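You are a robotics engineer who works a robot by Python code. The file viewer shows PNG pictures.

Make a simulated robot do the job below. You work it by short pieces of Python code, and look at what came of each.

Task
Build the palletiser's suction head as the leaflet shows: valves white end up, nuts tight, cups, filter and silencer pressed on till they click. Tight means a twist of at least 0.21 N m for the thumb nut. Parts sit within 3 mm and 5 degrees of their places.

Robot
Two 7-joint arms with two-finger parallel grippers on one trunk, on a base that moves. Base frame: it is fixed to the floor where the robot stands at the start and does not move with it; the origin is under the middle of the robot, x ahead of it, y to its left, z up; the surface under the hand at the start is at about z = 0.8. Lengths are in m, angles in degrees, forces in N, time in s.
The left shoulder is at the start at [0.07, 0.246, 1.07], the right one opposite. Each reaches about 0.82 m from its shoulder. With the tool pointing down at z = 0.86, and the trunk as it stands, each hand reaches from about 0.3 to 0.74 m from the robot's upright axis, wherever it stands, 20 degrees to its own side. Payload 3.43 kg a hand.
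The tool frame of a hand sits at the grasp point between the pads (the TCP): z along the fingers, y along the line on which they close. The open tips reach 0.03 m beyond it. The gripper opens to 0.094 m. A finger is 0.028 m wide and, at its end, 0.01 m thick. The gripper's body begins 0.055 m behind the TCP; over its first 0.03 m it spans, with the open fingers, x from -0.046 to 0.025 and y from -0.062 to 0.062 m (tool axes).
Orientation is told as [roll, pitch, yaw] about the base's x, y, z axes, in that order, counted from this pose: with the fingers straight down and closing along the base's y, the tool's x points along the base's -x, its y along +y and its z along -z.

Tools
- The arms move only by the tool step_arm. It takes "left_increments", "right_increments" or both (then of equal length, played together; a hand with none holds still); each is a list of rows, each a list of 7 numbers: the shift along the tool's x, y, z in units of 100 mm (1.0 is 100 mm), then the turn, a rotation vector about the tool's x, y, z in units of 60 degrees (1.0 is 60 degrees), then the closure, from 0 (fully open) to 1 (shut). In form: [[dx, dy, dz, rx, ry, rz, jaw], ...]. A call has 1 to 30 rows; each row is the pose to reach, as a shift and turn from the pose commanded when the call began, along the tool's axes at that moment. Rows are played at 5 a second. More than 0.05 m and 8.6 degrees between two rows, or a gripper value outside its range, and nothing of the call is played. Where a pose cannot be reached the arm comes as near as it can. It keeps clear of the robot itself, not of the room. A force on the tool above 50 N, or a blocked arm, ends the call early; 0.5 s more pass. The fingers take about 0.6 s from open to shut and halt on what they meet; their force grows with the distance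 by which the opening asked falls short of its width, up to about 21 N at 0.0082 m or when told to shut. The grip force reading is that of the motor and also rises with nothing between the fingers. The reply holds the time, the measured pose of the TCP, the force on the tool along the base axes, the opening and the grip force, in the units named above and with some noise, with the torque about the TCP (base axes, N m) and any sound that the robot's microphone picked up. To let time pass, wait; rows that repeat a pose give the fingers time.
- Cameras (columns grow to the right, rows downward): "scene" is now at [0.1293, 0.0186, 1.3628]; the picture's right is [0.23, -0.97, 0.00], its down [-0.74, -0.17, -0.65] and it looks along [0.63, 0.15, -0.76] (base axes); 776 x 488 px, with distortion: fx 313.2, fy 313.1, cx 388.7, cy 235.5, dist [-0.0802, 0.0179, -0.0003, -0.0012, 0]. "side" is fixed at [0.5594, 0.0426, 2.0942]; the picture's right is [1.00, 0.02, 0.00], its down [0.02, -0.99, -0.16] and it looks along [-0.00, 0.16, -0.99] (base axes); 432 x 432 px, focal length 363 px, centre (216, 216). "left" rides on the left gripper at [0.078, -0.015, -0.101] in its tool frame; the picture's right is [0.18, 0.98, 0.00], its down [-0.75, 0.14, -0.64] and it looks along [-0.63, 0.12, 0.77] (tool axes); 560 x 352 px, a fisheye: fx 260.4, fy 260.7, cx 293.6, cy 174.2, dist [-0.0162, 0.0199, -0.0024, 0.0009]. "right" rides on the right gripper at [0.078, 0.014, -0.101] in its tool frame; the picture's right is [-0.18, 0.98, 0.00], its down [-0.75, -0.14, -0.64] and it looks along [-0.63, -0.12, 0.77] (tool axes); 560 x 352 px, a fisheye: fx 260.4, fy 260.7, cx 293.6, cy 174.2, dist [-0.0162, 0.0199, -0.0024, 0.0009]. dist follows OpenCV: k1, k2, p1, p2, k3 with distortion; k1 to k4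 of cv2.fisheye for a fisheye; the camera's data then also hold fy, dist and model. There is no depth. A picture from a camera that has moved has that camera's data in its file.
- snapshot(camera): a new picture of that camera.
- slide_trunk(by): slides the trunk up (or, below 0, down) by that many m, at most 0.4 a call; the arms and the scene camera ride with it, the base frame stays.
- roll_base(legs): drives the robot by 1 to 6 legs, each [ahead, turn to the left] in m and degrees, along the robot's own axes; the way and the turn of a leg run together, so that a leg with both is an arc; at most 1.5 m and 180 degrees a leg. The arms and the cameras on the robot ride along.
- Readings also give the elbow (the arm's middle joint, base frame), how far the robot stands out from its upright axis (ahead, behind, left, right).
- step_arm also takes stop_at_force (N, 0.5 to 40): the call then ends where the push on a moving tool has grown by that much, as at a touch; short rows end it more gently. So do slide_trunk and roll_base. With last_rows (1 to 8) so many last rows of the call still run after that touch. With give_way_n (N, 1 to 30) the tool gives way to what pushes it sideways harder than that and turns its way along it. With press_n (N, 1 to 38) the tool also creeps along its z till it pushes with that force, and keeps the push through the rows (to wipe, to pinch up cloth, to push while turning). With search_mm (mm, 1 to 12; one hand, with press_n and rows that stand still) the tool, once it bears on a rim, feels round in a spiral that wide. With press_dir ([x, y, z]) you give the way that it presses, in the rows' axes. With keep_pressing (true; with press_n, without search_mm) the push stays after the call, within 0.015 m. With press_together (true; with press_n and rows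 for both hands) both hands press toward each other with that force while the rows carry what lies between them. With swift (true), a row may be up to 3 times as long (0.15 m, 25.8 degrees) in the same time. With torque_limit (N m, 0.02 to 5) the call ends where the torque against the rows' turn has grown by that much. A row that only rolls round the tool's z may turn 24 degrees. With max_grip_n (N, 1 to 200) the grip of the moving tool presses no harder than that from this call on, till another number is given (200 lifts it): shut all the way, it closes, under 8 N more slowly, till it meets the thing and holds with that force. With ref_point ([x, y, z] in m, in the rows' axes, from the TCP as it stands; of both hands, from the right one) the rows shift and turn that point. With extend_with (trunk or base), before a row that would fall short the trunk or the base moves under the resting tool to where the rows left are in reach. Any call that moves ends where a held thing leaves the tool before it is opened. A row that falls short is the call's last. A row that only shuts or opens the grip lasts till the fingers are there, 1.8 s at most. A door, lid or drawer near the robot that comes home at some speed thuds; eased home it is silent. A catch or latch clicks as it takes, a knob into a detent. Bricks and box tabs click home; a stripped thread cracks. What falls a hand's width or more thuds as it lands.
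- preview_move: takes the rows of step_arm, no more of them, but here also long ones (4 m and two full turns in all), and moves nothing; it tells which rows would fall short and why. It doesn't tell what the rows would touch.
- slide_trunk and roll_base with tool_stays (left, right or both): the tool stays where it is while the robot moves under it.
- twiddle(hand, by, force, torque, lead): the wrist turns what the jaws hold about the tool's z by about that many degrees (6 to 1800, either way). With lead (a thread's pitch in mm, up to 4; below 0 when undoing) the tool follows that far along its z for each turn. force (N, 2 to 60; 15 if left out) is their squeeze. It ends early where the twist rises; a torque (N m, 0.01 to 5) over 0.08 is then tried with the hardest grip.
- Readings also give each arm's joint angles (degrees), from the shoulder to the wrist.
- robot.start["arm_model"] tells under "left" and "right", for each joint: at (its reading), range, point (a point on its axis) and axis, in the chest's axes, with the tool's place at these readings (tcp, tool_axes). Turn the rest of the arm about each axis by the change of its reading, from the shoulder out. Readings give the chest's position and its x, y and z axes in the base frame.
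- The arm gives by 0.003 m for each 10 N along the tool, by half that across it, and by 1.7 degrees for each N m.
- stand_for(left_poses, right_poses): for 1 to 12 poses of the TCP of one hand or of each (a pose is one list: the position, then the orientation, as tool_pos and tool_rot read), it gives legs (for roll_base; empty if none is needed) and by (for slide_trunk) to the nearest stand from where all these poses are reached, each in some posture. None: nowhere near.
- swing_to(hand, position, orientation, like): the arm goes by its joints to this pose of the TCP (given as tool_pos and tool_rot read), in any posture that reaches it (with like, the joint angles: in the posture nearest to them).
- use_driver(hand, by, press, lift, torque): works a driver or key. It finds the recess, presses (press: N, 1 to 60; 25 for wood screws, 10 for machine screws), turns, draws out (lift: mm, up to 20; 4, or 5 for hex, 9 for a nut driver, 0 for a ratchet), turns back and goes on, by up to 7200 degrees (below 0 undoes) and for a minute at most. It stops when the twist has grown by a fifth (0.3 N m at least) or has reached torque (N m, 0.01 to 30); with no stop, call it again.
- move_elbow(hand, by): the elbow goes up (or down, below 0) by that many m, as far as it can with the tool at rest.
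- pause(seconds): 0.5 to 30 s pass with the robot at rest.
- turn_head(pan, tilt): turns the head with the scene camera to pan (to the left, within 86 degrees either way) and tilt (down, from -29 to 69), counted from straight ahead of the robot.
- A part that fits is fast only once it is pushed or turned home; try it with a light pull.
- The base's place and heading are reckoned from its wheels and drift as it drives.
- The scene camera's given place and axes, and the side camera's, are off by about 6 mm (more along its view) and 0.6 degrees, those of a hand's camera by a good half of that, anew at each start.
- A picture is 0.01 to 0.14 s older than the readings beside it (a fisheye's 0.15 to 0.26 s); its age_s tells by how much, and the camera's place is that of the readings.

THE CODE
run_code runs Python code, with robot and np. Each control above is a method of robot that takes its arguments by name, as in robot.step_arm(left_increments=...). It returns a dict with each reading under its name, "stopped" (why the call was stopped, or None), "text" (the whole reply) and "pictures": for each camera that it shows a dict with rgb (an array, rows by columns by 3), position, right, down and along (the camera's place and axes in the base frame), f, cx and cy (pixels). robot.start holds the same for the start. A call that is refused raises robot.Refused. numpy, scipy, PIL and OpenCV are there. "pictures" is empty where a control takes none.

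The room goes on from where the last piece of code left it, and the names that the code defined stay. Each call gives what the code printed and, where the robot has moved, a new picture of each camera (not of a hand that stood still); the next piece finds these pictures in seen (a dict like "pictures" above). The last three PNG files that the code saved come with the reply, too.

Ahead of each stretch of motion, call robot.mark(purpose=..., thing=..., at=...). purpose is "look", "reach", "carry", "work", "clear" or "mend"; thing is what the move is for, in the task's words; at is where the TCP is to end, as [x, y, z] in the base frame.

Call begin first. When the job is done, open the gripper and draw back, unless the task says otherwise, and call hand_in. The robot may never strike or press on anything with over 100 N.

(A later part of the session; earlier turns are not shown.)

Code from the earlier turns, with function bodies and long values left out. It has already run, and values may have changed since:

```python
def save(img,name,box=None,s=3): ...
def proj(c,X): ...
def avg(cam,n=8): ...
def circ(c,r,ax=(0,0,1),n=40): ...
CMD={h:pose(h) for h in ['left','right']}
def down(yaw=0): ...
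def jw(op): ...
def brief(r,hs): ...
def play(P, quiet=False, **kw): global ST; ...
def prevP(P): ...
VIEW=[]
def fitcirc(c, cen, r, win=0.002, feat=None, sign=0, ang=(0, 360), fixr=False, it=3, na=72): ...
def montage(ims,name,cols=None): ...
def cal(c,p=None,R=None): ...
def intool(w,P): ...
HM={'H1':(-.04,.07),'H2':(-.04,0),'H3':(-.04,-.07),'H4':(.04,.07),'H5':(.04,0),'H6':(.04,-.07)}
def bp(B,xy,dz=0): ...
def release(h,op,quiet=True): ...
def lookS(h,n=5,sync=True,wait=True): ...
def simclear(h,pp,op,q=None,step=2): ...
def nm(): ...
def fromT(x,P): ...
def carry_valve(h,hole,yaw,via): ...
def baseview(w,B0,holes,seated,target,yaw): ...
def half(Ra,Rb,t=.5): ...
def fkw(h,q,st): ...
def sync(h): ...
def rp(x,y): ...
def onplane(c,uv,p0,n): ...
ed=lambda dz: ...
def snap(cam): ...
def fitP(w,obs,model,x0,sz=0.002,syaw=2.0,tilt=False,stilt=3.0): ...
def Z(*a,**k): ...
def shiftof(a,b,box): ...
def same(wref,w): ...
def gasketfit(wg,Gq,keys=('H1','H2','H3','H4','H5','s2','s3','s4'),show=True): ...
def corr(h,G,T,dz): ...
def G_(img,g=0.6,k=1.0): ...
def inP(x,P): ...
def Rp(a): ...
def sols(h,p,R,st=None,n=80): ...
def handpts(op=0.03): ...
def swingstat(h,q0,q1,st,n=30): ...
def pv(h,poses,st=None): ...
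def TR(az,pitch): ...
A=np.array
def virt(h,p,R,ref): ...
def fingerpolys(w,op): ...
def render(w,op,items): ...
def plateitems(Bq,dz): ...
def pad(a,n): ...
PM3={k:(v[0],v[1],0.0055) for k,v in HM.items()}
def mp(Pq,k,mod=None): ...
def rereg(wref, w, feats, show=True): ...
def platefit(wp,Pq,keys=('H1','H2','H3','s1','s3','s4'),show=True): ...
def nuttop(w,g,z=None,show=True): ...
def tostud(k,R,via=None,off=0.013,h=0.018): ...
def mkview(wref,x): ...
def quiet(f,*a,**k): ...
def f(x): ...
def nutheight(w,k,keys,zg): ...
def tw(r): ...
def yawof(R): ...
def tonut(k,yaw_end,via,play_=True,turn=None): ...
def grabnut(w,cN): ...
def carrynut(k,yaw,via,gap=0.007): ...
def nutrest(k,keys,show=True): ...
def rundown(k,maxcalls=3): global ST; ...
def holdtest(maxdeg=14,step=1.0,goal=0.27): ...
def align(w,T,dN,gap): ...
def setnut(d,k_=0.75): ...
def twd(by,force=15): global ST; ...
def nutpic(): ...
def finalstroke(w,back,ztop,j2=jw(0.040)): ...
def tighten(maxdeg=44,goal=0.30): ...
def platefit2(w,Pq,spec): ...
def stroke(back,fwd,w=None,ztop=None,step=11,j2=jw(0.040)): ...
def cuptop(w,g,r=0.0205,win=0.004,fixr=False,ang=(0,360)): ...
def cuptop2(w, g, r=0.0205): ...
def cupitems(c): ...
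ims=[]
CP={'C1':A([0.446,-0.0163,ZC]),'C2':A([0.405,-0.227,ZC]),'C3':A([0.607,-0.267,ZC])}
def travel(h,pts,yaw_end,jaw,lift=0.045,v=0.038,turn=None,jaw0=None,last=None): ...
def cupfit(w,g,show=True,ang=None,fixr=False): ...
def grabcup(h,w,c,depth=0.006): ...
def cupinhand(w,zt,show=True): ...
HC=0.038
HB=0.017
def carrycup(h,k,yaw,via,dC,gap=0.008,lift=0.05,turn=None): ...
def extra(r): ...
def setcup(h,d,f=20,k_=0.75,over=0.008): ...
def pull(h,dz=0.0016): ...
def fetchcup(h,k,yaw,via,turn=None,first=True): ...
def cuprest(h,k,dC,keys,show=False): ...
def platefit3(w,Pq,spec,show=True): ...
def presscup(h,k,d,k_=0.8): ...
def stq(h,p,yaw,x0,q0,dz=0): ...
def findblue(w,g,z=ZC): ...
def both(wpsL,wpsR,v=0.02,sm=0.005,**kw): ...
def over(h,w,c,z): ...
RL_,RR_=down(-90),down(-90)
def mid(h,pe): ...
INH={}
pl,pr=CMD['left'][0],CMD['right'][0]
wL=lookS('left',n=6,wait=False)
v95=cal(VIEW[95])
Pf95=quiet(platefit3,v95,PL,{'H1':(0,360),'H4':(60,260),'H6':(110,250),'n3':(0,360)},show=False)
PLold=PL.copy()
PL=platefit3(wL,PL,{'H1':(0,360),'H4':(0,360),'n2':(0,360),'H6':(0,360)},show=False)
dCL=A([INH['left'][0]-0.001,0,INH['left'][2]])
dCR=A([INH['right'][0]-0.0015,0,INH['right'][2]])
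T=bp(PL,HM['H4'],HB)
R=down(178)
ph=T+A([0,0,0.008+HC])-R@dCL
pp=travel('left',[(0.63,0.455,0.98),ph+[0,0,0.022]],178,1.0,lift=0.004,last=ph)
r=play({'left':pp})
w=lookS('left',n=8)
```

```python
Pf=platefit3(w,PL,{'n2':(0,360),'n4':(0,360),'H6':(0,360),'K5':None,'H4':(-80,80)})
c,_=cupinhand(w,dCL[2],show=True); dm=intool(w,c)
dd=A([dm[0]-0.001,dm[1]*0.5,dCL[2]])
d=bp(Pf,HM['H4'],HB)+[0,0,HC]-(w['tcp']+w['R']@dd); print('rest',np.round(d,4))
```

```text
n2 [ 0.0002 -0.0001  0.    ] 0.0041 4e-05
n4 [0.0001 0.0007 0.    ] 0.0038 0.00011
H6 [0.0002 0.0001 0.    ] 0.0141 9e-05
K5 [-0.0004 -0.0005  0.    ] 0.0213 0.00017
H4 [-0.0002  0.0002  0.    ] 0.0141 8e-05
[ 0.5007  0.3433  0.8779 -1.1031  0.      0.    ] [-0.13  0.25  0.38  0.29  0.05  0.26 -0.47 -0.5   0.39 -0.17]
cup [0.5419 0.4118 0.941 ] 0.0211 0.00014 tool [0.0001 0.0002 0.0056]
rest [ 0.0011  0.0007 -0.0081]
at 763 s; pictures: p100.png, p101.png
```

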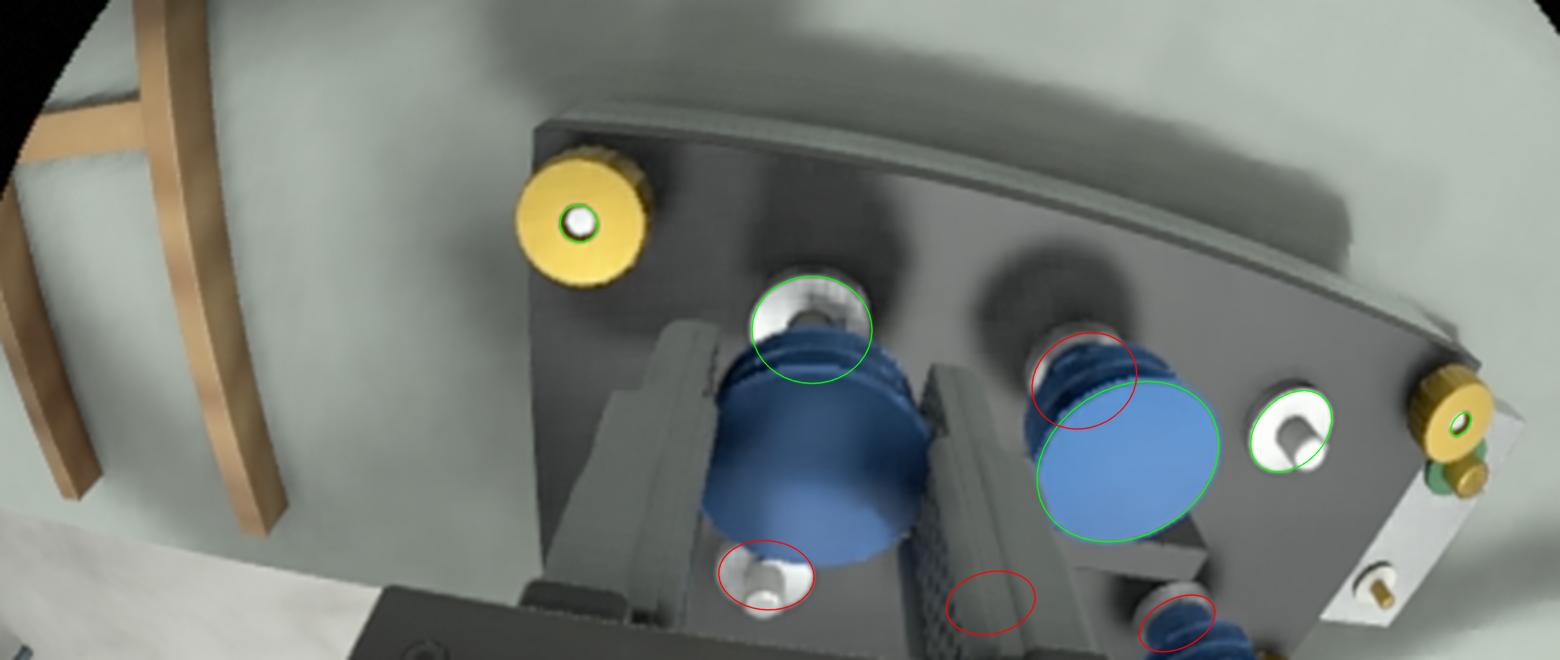

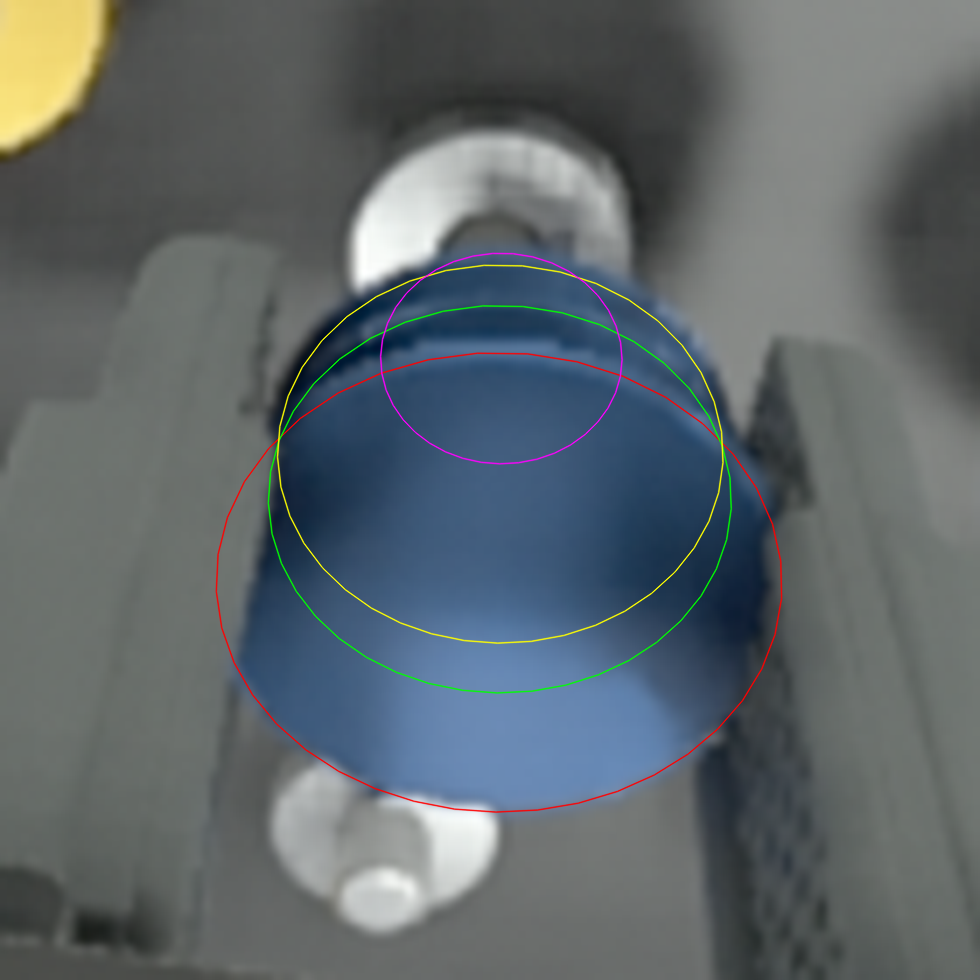

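```python
ok=presscup('left','H4',d+[0.0002,0,0]); print(ok)
w=lookS('left',n=6,sync=False,wait=False)
Pf=quiet(platefit3,w,PL,{'n2':(0,360),'n4':(0,360),'H6':(0,360),'K5':None},show=False)
c,_=cupinhand(w,dCL[2],show=False)
print('on-axis check',np.round(bp(Pf,HM['H4'],HB)+[0,0,HC]-c,4))
```

```text
left pos [0.5442 0.4117 0.9278] rot [-0.1, 0.3, 178.0] F [-0.9, 0.0, 0.5] T [0.13, -0.1, -0.01] open 0.04 20.5 q [83.1, 45.7, 77.5, 126.8, 46.7, 94.7, 52.8]
  t 766.5 chest [0.1838, 0.3024, 1.2216] stopped: stopped in row 16 (left hand): the force on the tool changed by as much as was asked; the commanded pose now lies on the row's line, as far along as the tool got | left joints allow a turn about the tool's z of: [240.0, -190.0] / heard: snap / stopped in row 16 (left hand): the force on the tool changed by as much as was asked; the commanded pose now lies on the row's line, as far along as the tool got
depth on barb 9.7 mm [-0.9, 0.0, 0.5] {'heard': 'snap'}
pull: F [-1.44, -0.08, -5.26] [-0.7, -0.9, -6.1] rose 0.0 mm {}
True
view 108 left cam-tcp [0.5431 0.4135 0.9287] [ -0.09   0.35 178.  ] cmd [0.5442 0.4117 0.9301] meas [0.5442 0.4117 0.9278]
cup [0.5434 0.4126 0.9226] 0.0211 9e-05 tool [-0.0002  0.      0.0056]
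on-axis check [-0.0008 -0.0006  0.0111]
at 767 s; pictures: scene, left, side
```

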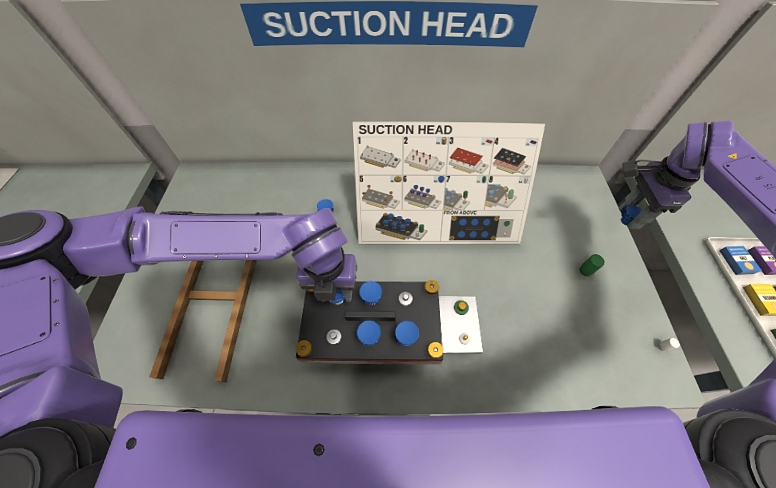

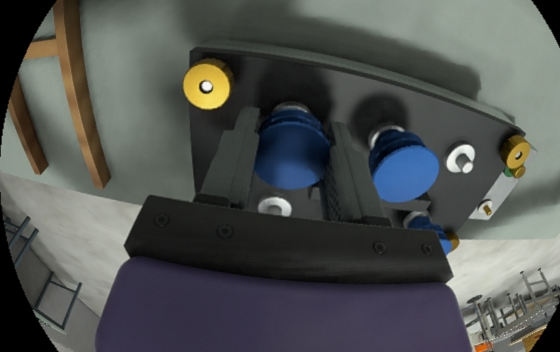

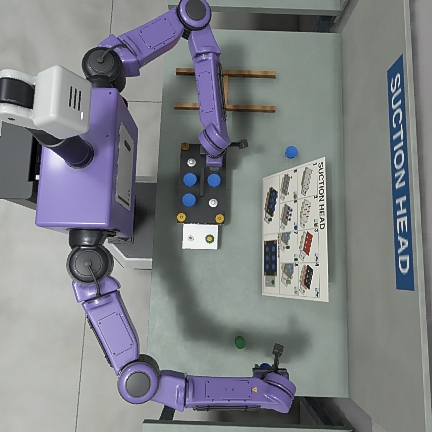

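```python
PL=A([0.501,0.3428,0.879,-1.2])
T=bp(PL,HM['H6'],HB); R=down(178); ph=T+A([0,0,0.008+HC])-R@dCR
robot.mark(purpose='clear',thing='cup',at=[0.82,0.4755,0.893])
r=release('left',0.051)
c5=CP['C5']
ppL=travel('left',[(0.70,0.475,0.98),(0.80,0.478,0.94),(c5[0],c5[1],0.915)],-150,jw(0.058),jaw0=jw(0.051),last=(c5[0],c5[1],0.893),turn=32,v=0.03)
ppR=travel('right',[(0.60,0.02,0.98),(0.548,0.22,0.98),ph+[0,0,0.022]],178,1.0,lift=0.004,last=ph,turn=-92)
n=max(len(ppL),len(ppR)); print(len(ppL),len(ppR))
simclear('left',ppL+[(A([c5[0],c5[1],0.8435]),ppL[-1][1],0)],0.058,step=4)
print(prevP({'left':pad(ppL,n),'right':pad(ppR,n)})['text'])
robot.mark(purpose='carry',thing='cup',at=[float(T[0]),float(T[1]),0.929])
r=play({'left':pad(ppL,n),'right':pad(ppR,n)})
w=lookS('right',n=8)
save(G_(w['rgb'],0.7),nm(),None,2)
```

```text
15 17
0 [0.544 0.412 0.939] [ 84.  46.  78. 128.  48.  96.  53.] 0.0 [0.478 0.734 1.194] [('fing_tab', 0.14), ('cam_leaf', 0.186), ('bulge_tab', 0.195)]
4 [0.612 0.439 0.977] [ 89.  48.  82. 118.  55.  99.  46.] 0.0 [0.473 0.741 1.214] [('tip_leaf', 0.154), ('cam_leaf', 0.157), ('fing_leaf', 0.168)]
8 [0.715 0.475 0.974] [88. 42. 83. 94. 58. 98. 40.] 0.0 [0.49  0.72  1.212] [('tip_leaf', 0.082), ('fing_leaf', 0.088), ('rail_leaf', 0.104)]
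12 [0.812 0.477 0.925] [82. 25. 84. 60. 60. 94. 36.] 0.0 [0.528 0.643 1.182] [('rail_leaf', 0.042), ('body_leaf', 0.046), ('fing_leaf', 0.047)]
15 [0.82  0.475 0.844] [74. 18. 85. 45. 61. 85. 35.] 0.0 [0.529 0.605 1.139] [('body_leaf', 0.039), ('bulge_leaf', 0.043), ('fing_tab', 0.044)]
every row is in reach
every row is in reach
left pos [0.8175 0.4753 0.8902] rot [-0.2, -0.2, -150.0] F [0.1, 0.1, -0.2] T [-0.03, -0.01, -0.01] open 0.058 0.1 q [78.6, 21.4, 84.6, 52.5, 60.5, 90.9, 35.2]
right pos [0.5406 0.272  0.9469] rot [0.2, -0.2, 177.5] F [-0.5, 0.5, -0.9] T [-0.01, -0.01, -0.01] open 0.0406 20.6 q [66.1, 28.8, 96.5, 118.6, 29.9, 117.4, 50.5]
  t 772.4 chest [0.184, 0.3022, 1.2217] stopped: None | left joints allow a turn about the tool's z of: [210.0, -140.0] / right joints allow a turn about the tool's z of: [170.0, -240.0]
view 109 right cam-tcp [0.5382 0.2722 0.9468] [  0.13  -0.16 177.57] cmd [0.5401 0.272  0.947 ] meas [0.5408 0.2723 0.9469]
at 773 s; pictures: scene, right, left, side, p102.png
```

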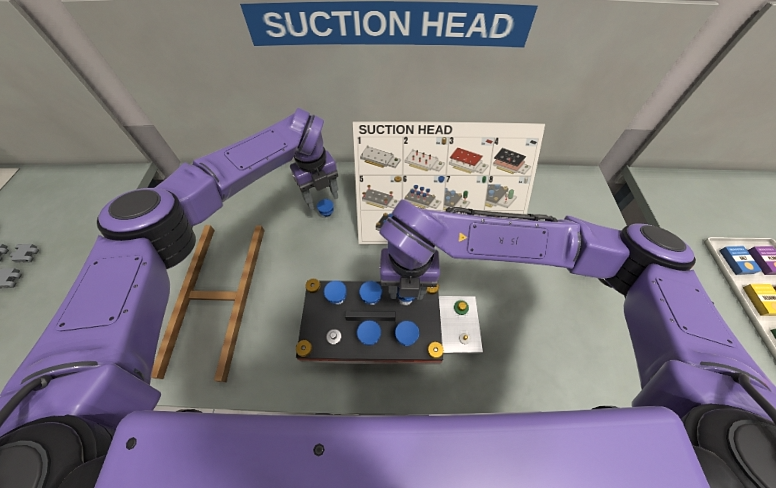

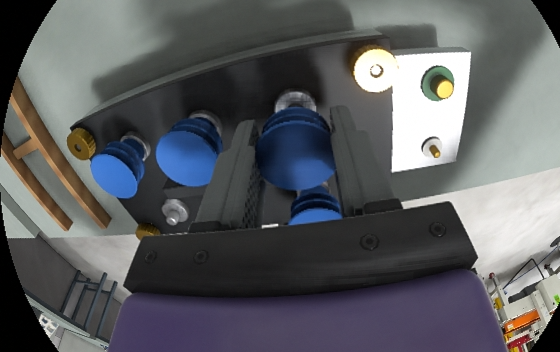

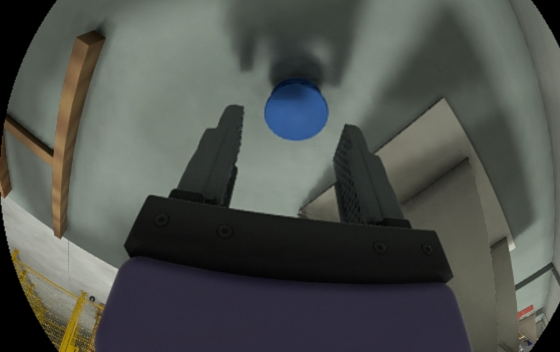

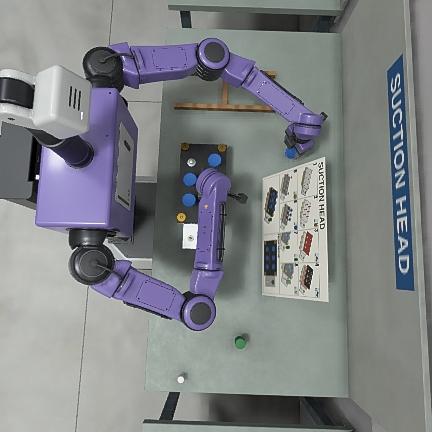

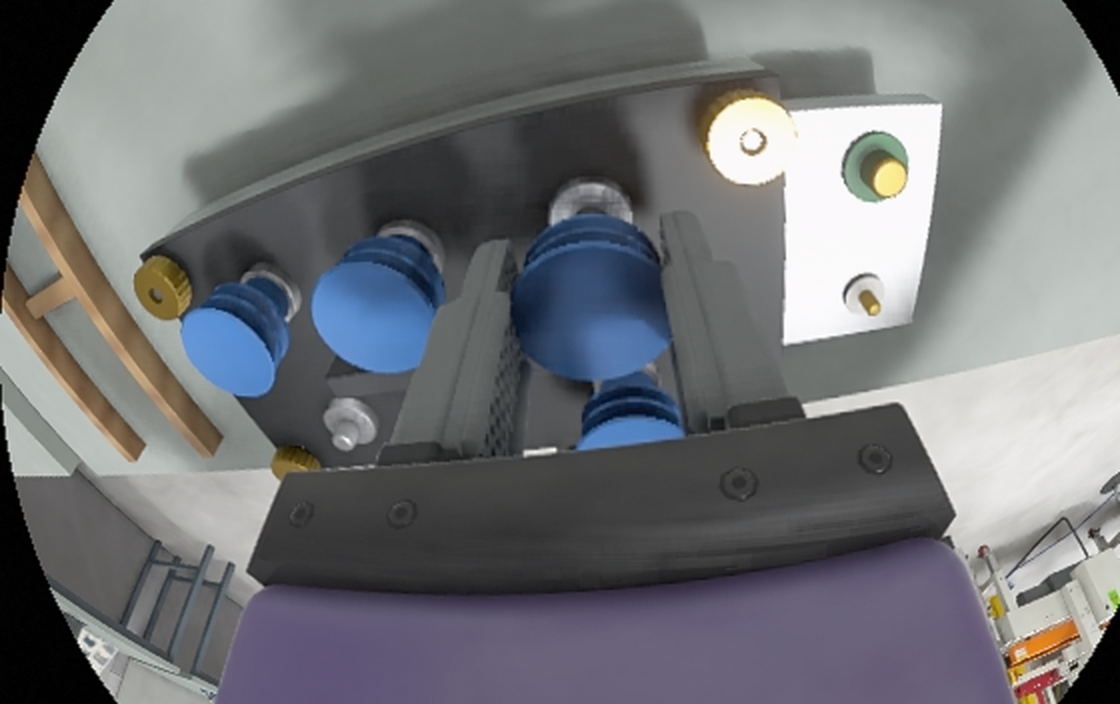

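```python
wH6=w
Pf=platefit3(w,PL,{'n2':(0,360),'n4':(0,360),'H1':(0,360),'K4':None,'H6':(-80,80)})
g=w['tcp']+w['R']@A([0,0,dCR[2]])
c,r_,e=fitcirc(w,g,0.0211,win=0.003,feat=(-1,0,1),sign=0,ang=(120,175),fixr=True); print(intool(w,c),e)
dm=INH['right']
dd=A([dm[0]-0.0017,0.0002,dCR[2]])
d=bp(Pf,HM['H6'],HB)+[0,0,HC]-(w['tcp']+w['R']@dd); print('rest',np.round(d,4))
```

```text
n2 [ 0.0001 -0.0016  0.    ] 0.0036 0.00015
n4 [0.0003 0.0002 0.    ] 0.0047 5e-05
H1 [-0.0004  0.0006  0.    ] 0.0143 7e-05
K4 [-0.0003  0.0007  0.    ] 0.0213 0.0001
H6 [ 0.0001 -0.      0.    ] 0.0141 0.00011
[ 0.5     0.3432  0.8799 -1.1199 -0.      0.    ] [-0.78  0.59  0.08  0.2   0.35 -0.34  0.34 -0.44 -0.13 -0.08]
[0.0006 0.0006 0.005 ] 5.89645682659443e-05
rest [ 0.      0.0003 -0.0069]
at 773 s; pictures: p103.png
```

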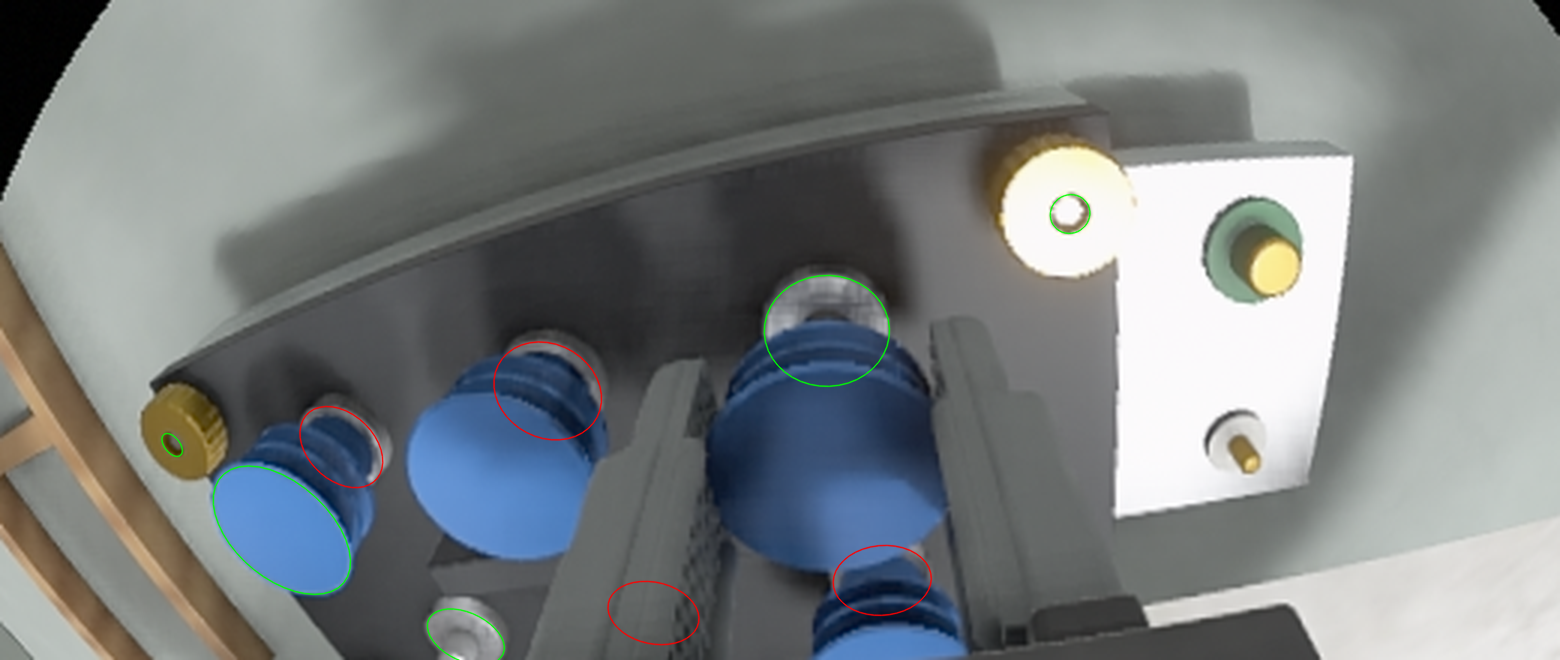

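```python
ok=presscup('right','H6',d); print(ok)
wH6b=lookS('right',n=8,sync=False,wait=False)
if ok:
    c5=CP['C5']
    robot.mark(purpose='reach',thing='cup',at=[float(c5[0]),float(c5[1]),0.8435])
    w=lookS('left',n=6,wait=False)
    c5=findblue(w,c5)
    zt,wg_=grabcup('left',w,c5)
    c,_=cupinhand(wg_,zt); INH['left']=intool(wg_,c)
```

```text
right pos [0.5425 0.2715 0.9301] rot [-0.1, -0.1, 177.6] F [1.7, 3.3, 0.9] T [0.07, -0.04, -0.04] open 0.0406 20.5 q [64.5, 28.9, 95.4, 117.7, 28.9, 115.0, 50.9]
  t 776.4 chest [0.1831, 0.3016, 1.2209] stopped: stopped in row 15 (right hand): the force on the tool changed by as much as was asked; the commanded pose now lies on the row's line, as far along as the tool got | right joints allow a turn about the tool's z of: [170.0, -250.0] / heard: snap / stopped in row 15 (right hand): the force on the tool changed by as much as was asked; the commanded pose now lies on the row's line, as far along as the tool got
depth on barb 9.9 mm [1.7, 3.3, 0.9] {'heard': 'snap'}
pull: F [1.79, 4.96, -3.14] [1.5, 5.5, -5.0] rose 0.0 mm {}
True
view 110 right cam-tcp [0.5406 0.2717 0.9292] [  0.04  -0.06 177.58] cmd [0.5425 0.2715 0.9324] meas [0.5425 0.2714 0.9301]
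view 111 left cam-tcp [0.8205 0.4778 0.8922] [  -0.11   -0.34 -149.98] cmd [0.8199 0.4755 0.893 ] meas [0.8185 0.4773 0.8899]
cup [0.8225 0.4756 0.8375] 0.0214 5e-05 tool [0.0019 0.0033 0.0536]
left pos [0.8218 0.4742 0.8442] rot [0.2, 0.0, -150.0] F [-0.5, 0.5, 0.4] T [-0.05, 0.01, -0.01] open 0.058 0.1 q [73.7, 16.7, 85.0, 44.0, 61.1, 85.4, 34.1]
  t 779.4 chest [0.1845, 0.3027, 1.2208] stopped: None | left joints allow a turn about the tool's z of: [200.0, -140.0]
left pos [0.8221 0.4739 0.8442] rot [0.2, -0.1, -150.0] F [0.5, -0.3, 0.0] T [0.02, 0.02, 0.03] open 0.0403 20.7 q [73.7, 16.6, 85.0, 43.7, 61.2, 85.5, 33.9]
  t 780.4 chest [0.1845, 0.3027, 1.2208] stopped: None | left joints allow a turn about the tool's z of: [200.0, -140.0]
view 112 left cam-tcp [0.8226 0.4738 0.8449] [   0.24    0.05 -149.91] cmd [0.8225 0.4756 0.8435] meas [0.8221 0.4739 0.8442]
cup [0.8225 0.4742 0.8377] 0.0211 0.0001 tool [ 0.0003 -0.0002  0.0069]
at 780 s; pictures: scene, right, left, side, p104.png
```

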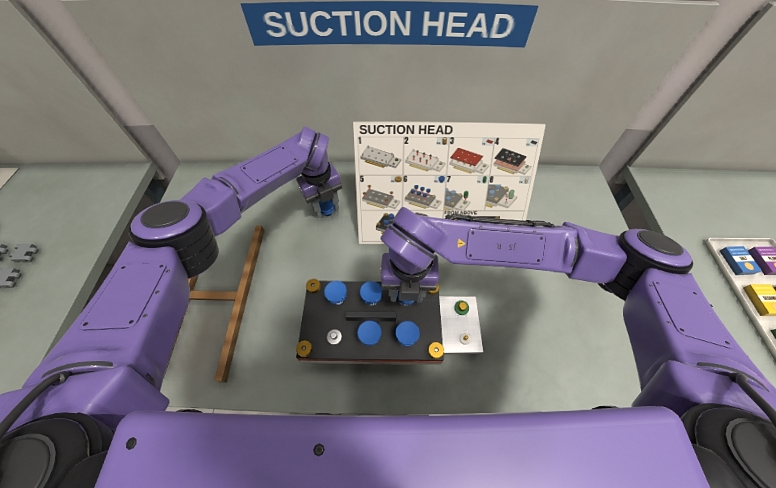

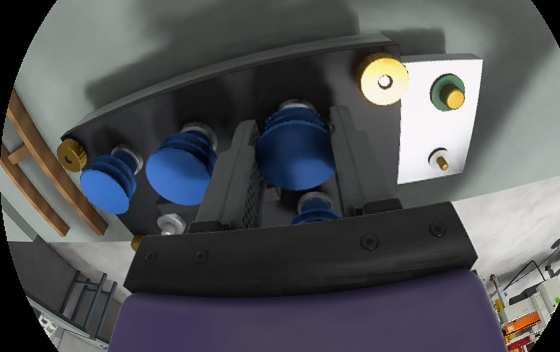

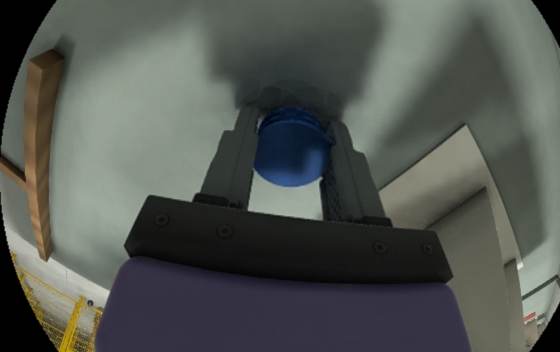

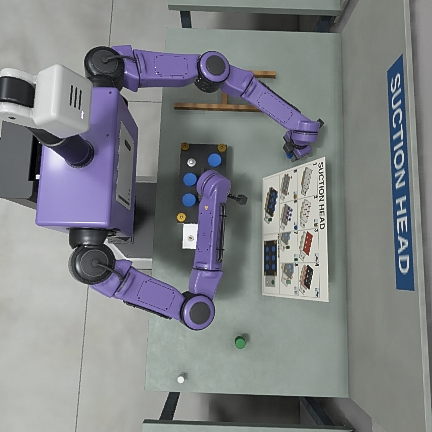

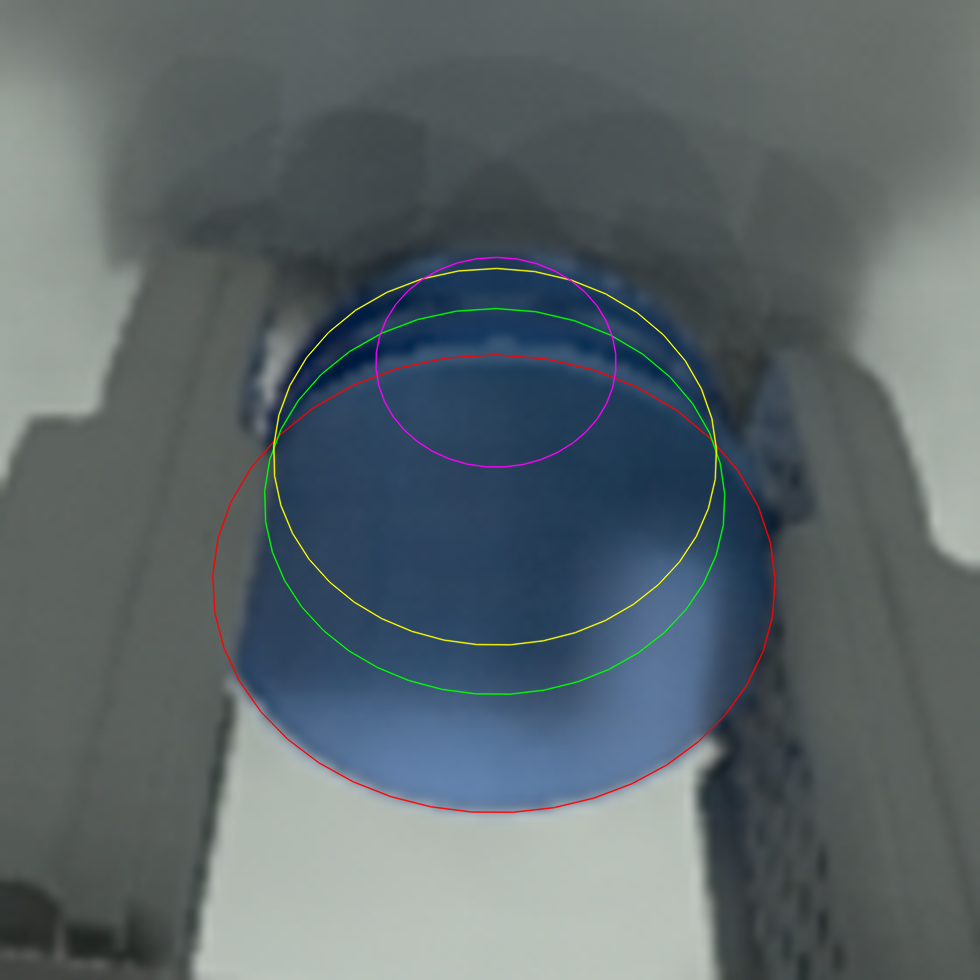

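```python
V=lambda i: cal(VIEW[i])
Fp=A([0.636,-0.19,0.83]); Sp=A([0.441,-0.309,0.82])
def ZG(v,P,half,s,items=(),g=0.7): return Z({**v,'rgb':G_(v['rgb'],g)},P,half=half,s=s,items=items)
montage([ZG(V(58),Fp,45,6),ZG(V(94),Fp,54,5),ZG(V(99),Fp,36,7),ZG(V(90),Sp,45,6),ZG(V(97),Sp,27,10),ZG(V(89),Sp,45,6)],nm(),3)
fs=A([0.54,0.155,0.865]); ss=A([0.46,0.155,0.865])
montage([ZG(V(i),P,27,10) for P in (fs,ss) for i in (110,74,85)],nm(),3)
sc=avg('scene',8)
v_=V(70); save(G_(v_['rgb'],0.9),nm(),(0,20,170,330),4)
```

```text
at 780 s; pictures: p105.png, p106.png, p107.png
```

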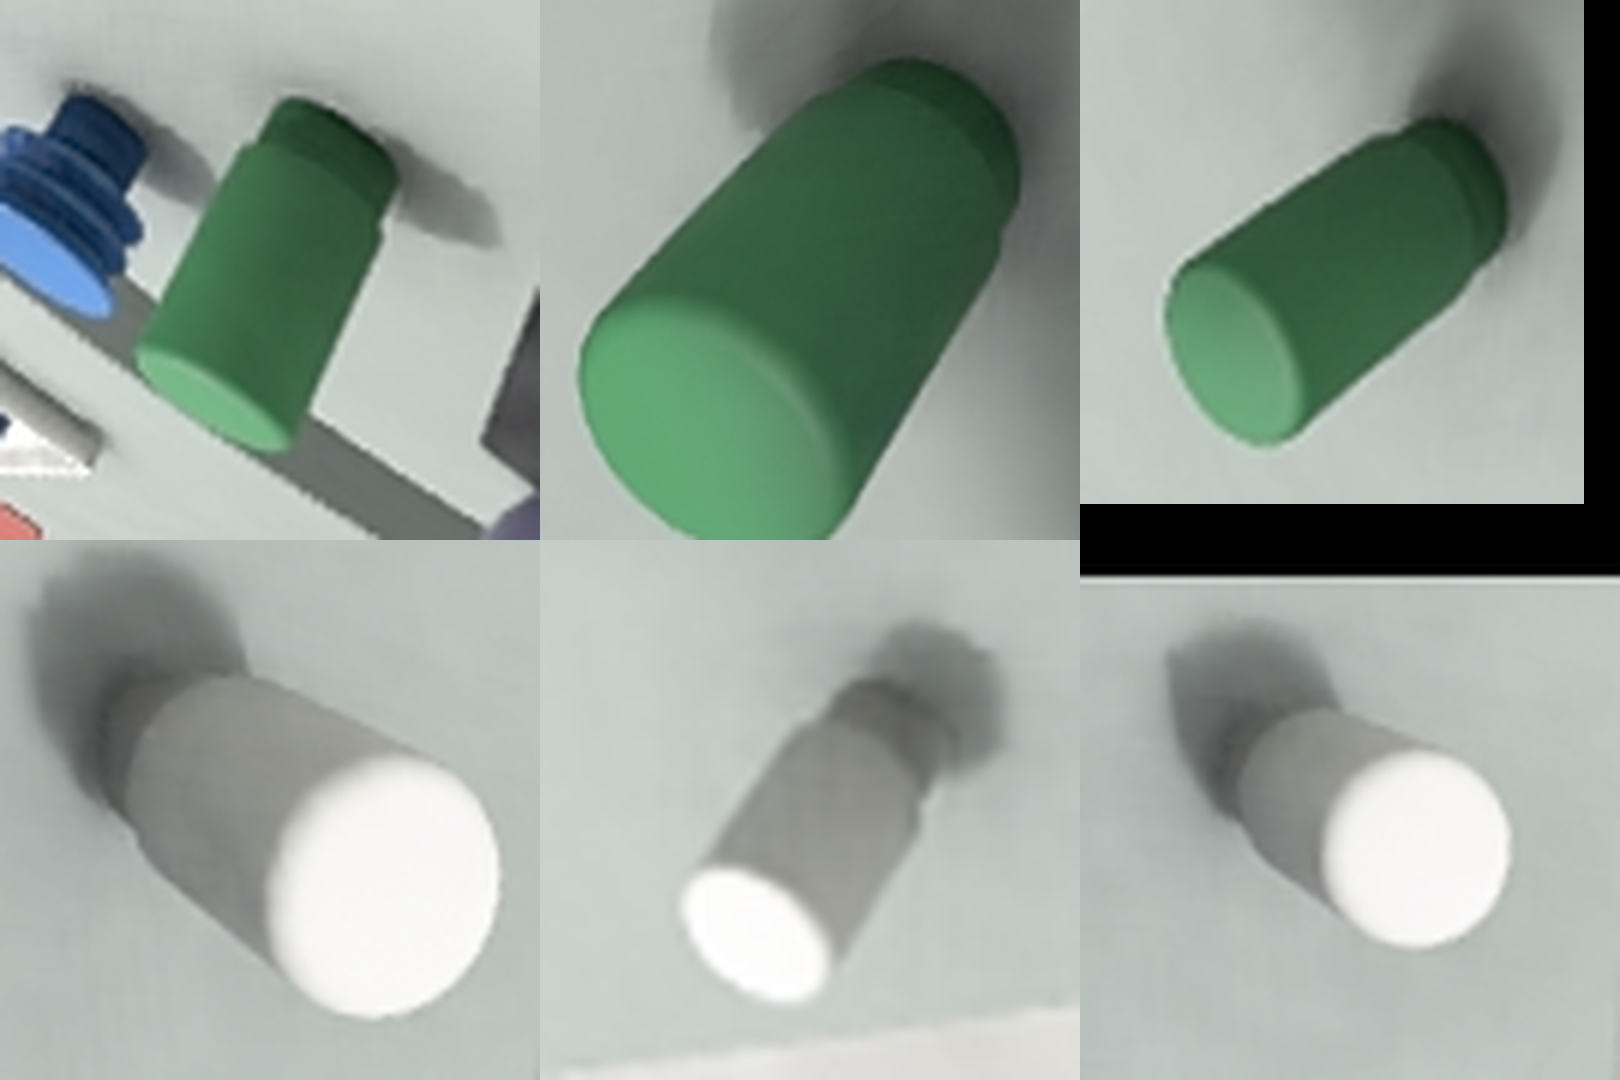

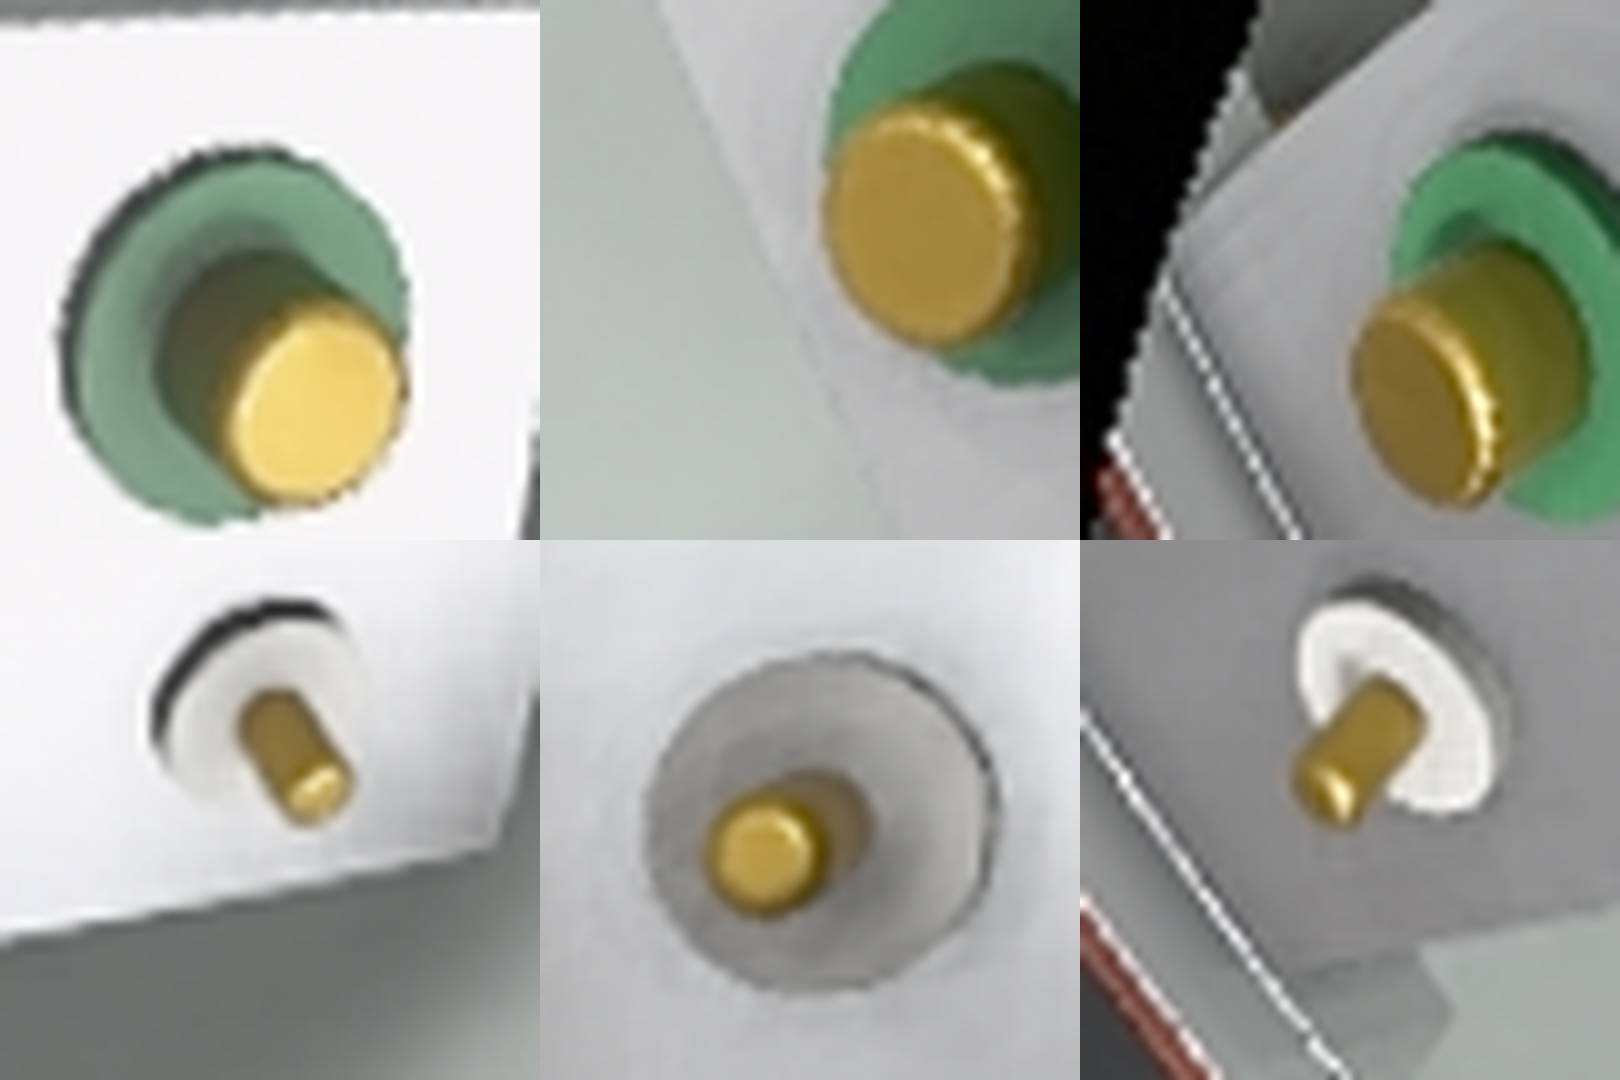

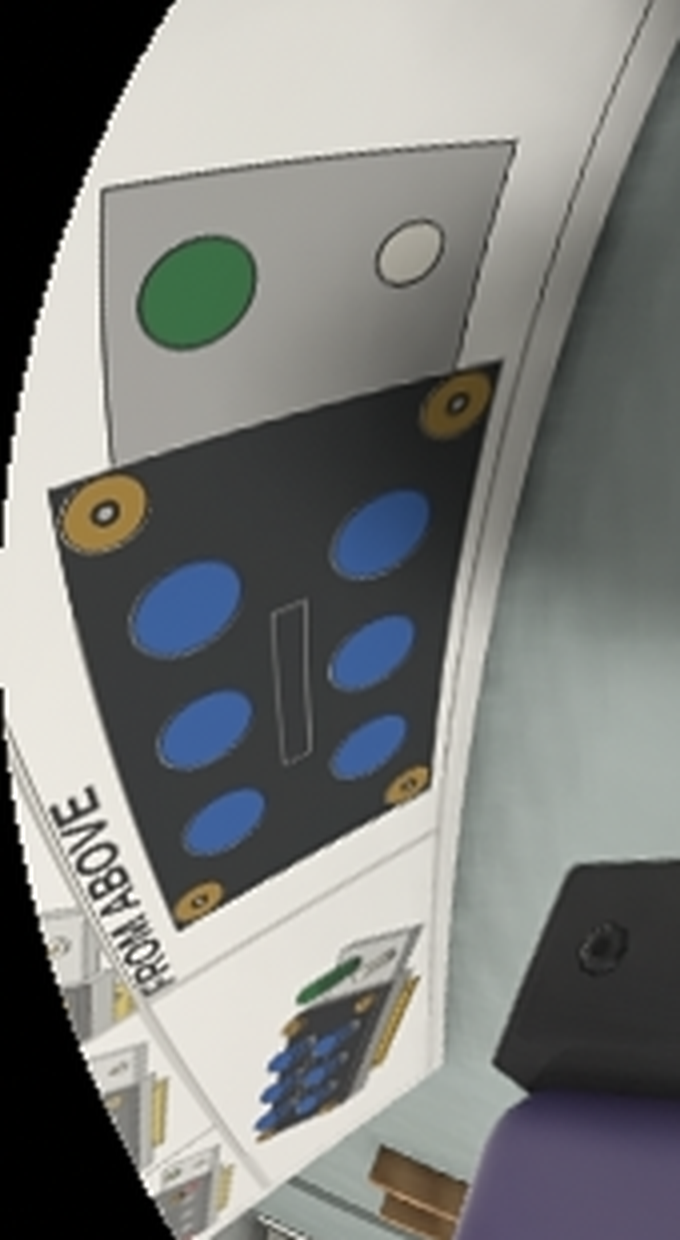

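```python
def farfit(v,g,r,feat,win=0.004,span=100,fixr=False):
    c=A(g,float)
    for wn in (win,0.0015):
        dv=c-A(v['position']); a0=np.degrees(np.arctan2(dv[1],dv[0]))
        c,r_,e=fitcirc(v,c,r,win=wn,feat=feat,sign=0,ang=(a0-span,a0+span) if span<180 else (0,360),fixr=fixr); 
        if not fixr and abs(r_-r)<0.003: r=r_
    return c,r_,e
def multi(ids,g,r,feat,span=100,win=0.005):
    g=A(g,float)
    for it in range(3):
        O=[];D=[];rs=[]
        for i in ids:
            v=V(i); c,r_,e=farfit(v,g,r,feat,win=win if it==0 else 0.003,span=span); o=A(v['position']); d=(c-o)/np.linalg.norm(c-o); O.append(o);D.append(d);rs.append((round(r_,4),round(e,5)))
        M=sum(np.eye(3)-np.outer(d,d) for d in D); b=sum((np.eye(3)-np.outer(d,d))@o for o,d in zip(O,D)); g=np.linalg.solve(M,b)
    print(np.round(g,4),rs,[round(float(np.linalg.norm(np.cross(g-o,d)))*1000,1) for o,d in zip(O,D)])
    return g
print('filter');Ft=multi((93,94,97),[0.636,-0.189,0.86],0.016,(-1,2,-1))
print('silencer');St=multi((89,90,97),[0.441,-0.309,0.842],0.011,(1,1,1),span=180)
print('fspig tip');Fs=multi((74,84,85,83,50),[0.534,0.158,0.868],0.008,(1,0,-1))
print('fdisc');Fd=multi((74,84,85,83,50),[0.534,0.158,0.853],0.016,(-1,2,-1),span=180)
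print('sspig tip');Ss=multi((74,85,95,71,50),[0.458,0.16,0.868],0.004,(1,0,-1))
print(inP(PLold,Fs),inP(PLold,Fd),inP(PLold,Ss))
```

```text
filter
[ 0.6354 -0.1905  0.8585] [(np.float64(0.0161), 4e-05), (np.float64(0.0161), 9e-05), (np.float64(0.0163), 4e-05)] [0.1, 0.3, 0.3]
silencer
[ 0.4415 -0.3086  0.8404] [(np.float64(0.0105), 7e-05), (np.float64(0.0105), 8e-05), (np.float64(0.0104), 0.00016)] [0.6, 0.3, 0.9]
fspig tip
[0.5297 0.1541 0.8665] [(np.float64(0.0085), 4e-05), (np.float64(0.0084), 7e-05), (np.float64(0.0084), 6e-05), (np.float64(0.0082), 0.00011), (np.float64(0.0086), 7e-05)] [1.1, 0.5, 0.4, 0.7, 0.6]
fdisc
[0.5297 0.1541 0.8552] [(np.float64(0.0159), 0.00013), (np.float64(0.0158), 0.00013), (np.float64(0.0159), 6e-05), (np.float64(0.0161), 7e-05), (np.float64(0.0159), 0.00012)] [1.1, 0.4, 0.6, 0.7, 0.8]
sspig tip
[0.4655 0.1798 0.9851] [(np.float64(0.0013), 5e-05), (np.float64(0.0047), 1e-05), (np.float64(0.006), 0.00019), (np.float64(0.0027), 0.00014), (np.float64(0.0026), 5e-05)] [1.9, 1.4, 2.1, 1.4, 1.6]
[ 0.0311 -0.1906 -0.0126] [ 0.0311 -0.1906 -0.0239] [-0.0336 -0.1662  0.106 ]
at 780 s; pictures: none, as the robot has not moved
```

```python
g=bp(PLold,(-0.031,-0.1906),-0.012)
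Ss=multi((74,85,95,71,50),g,0.004,(1,0,-1),win=0.003)
print(inP(PLold,Ss))
ims=[]
for i in (74,85,95,71,50,83):
    v=V(i); Sd=A([Ss[0],Ss[1],0.8552])
    ims.append(ZG(v,Ss-[0,0,0.006],24,11,items=[(circ(Ss,0.0037),(255,0,0),'l'),(circ(Sd,0.012),(0,255,0),'l')]))
montage(ims,nm(),3)
```

```text
code16:20: RuntimeWarning: invalid value encountered in divide
  pts=cen[:2]+d[:,:2]*(r+s[j])[:,None];w=np.sqrt(np.clip(w/np.percentile(w,70),0,1))*ok
Traceback (most recent call last):
  File "code187", line 2, in <module>
    Ss=multi((74,85,95,71,50),g,0.004,(1,0,-1),win=0.003)
  File "code186", line 13, in multi
    v=V(i); c,r_,e=farfit(v,g,r,feat,win=win if it==0 else 0.003,span=span); o=A(v['position']); d=(c-o)/np.linalg.norm(c-o); O.append(o);D.append(d);rs.append((round(r_,4),round(e,5)))
                   ~~~~~~^^^^^^^^^^^^^^^^^^^^^^^^^^^^^^^^^^^^^^^^^^^^^^^^^^
  File "code186", line 5, in farfit
    c,r_,e=fitcirc(v,c,r,win=wn,feat=feat,sign=0,ang=(a0-span,a0+span) if span<180 else (0,360),fixr=fixr);
           ~~~~~~~^^^^^^^^^^^^^^^^^^^^^^^^^^^^^^^^^^^^^^^^^^^^^^^^^^^^^^^^^^^^^^^^^^^^^^^^^^^^^^^^^^^^^^^^
  File "code16", line 22, in fitcirc
    o=least_squares(f,np.r_[cen[:2],r],loss='soft_l1',f_scale=0.0002);cen[:2]=o.x[:2];r=r if fixr else o.x[2];win=max(win*0.7,0.0008)
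ValueError: Residuals are not finite in the initial point.
at 780 s; pictures: none, as the robot has not moved
```

```python
Ss=bp(PLold,(-0.031,-0.1906),-0.012)
ims=[]
for i in (74,85,95,71,50,83):
    v=V(i); Sd=A([Ss[0],Ss[1],0.8552]); print(i,np.round(proj(v,Ss).ravel(),1),v['h'])
    ims.append(ZG(v,Ss-[0,0,0.006],24,11,items=[(circ(Ss,0.0037),(255,0,0),'l'),(circ(Sd,0.012),(0,255,0),'l')]))
montage(ims,nm(),3)
```

```text
74 [210.9  32.3] right
85 [ 78.  163.6] right
95 [445.7  71.4] right
71 [381.9  43.2] right
50 [222.9  48.6] right
83 [387.  193.8] right
at 780 s; pictures: p108.png
```

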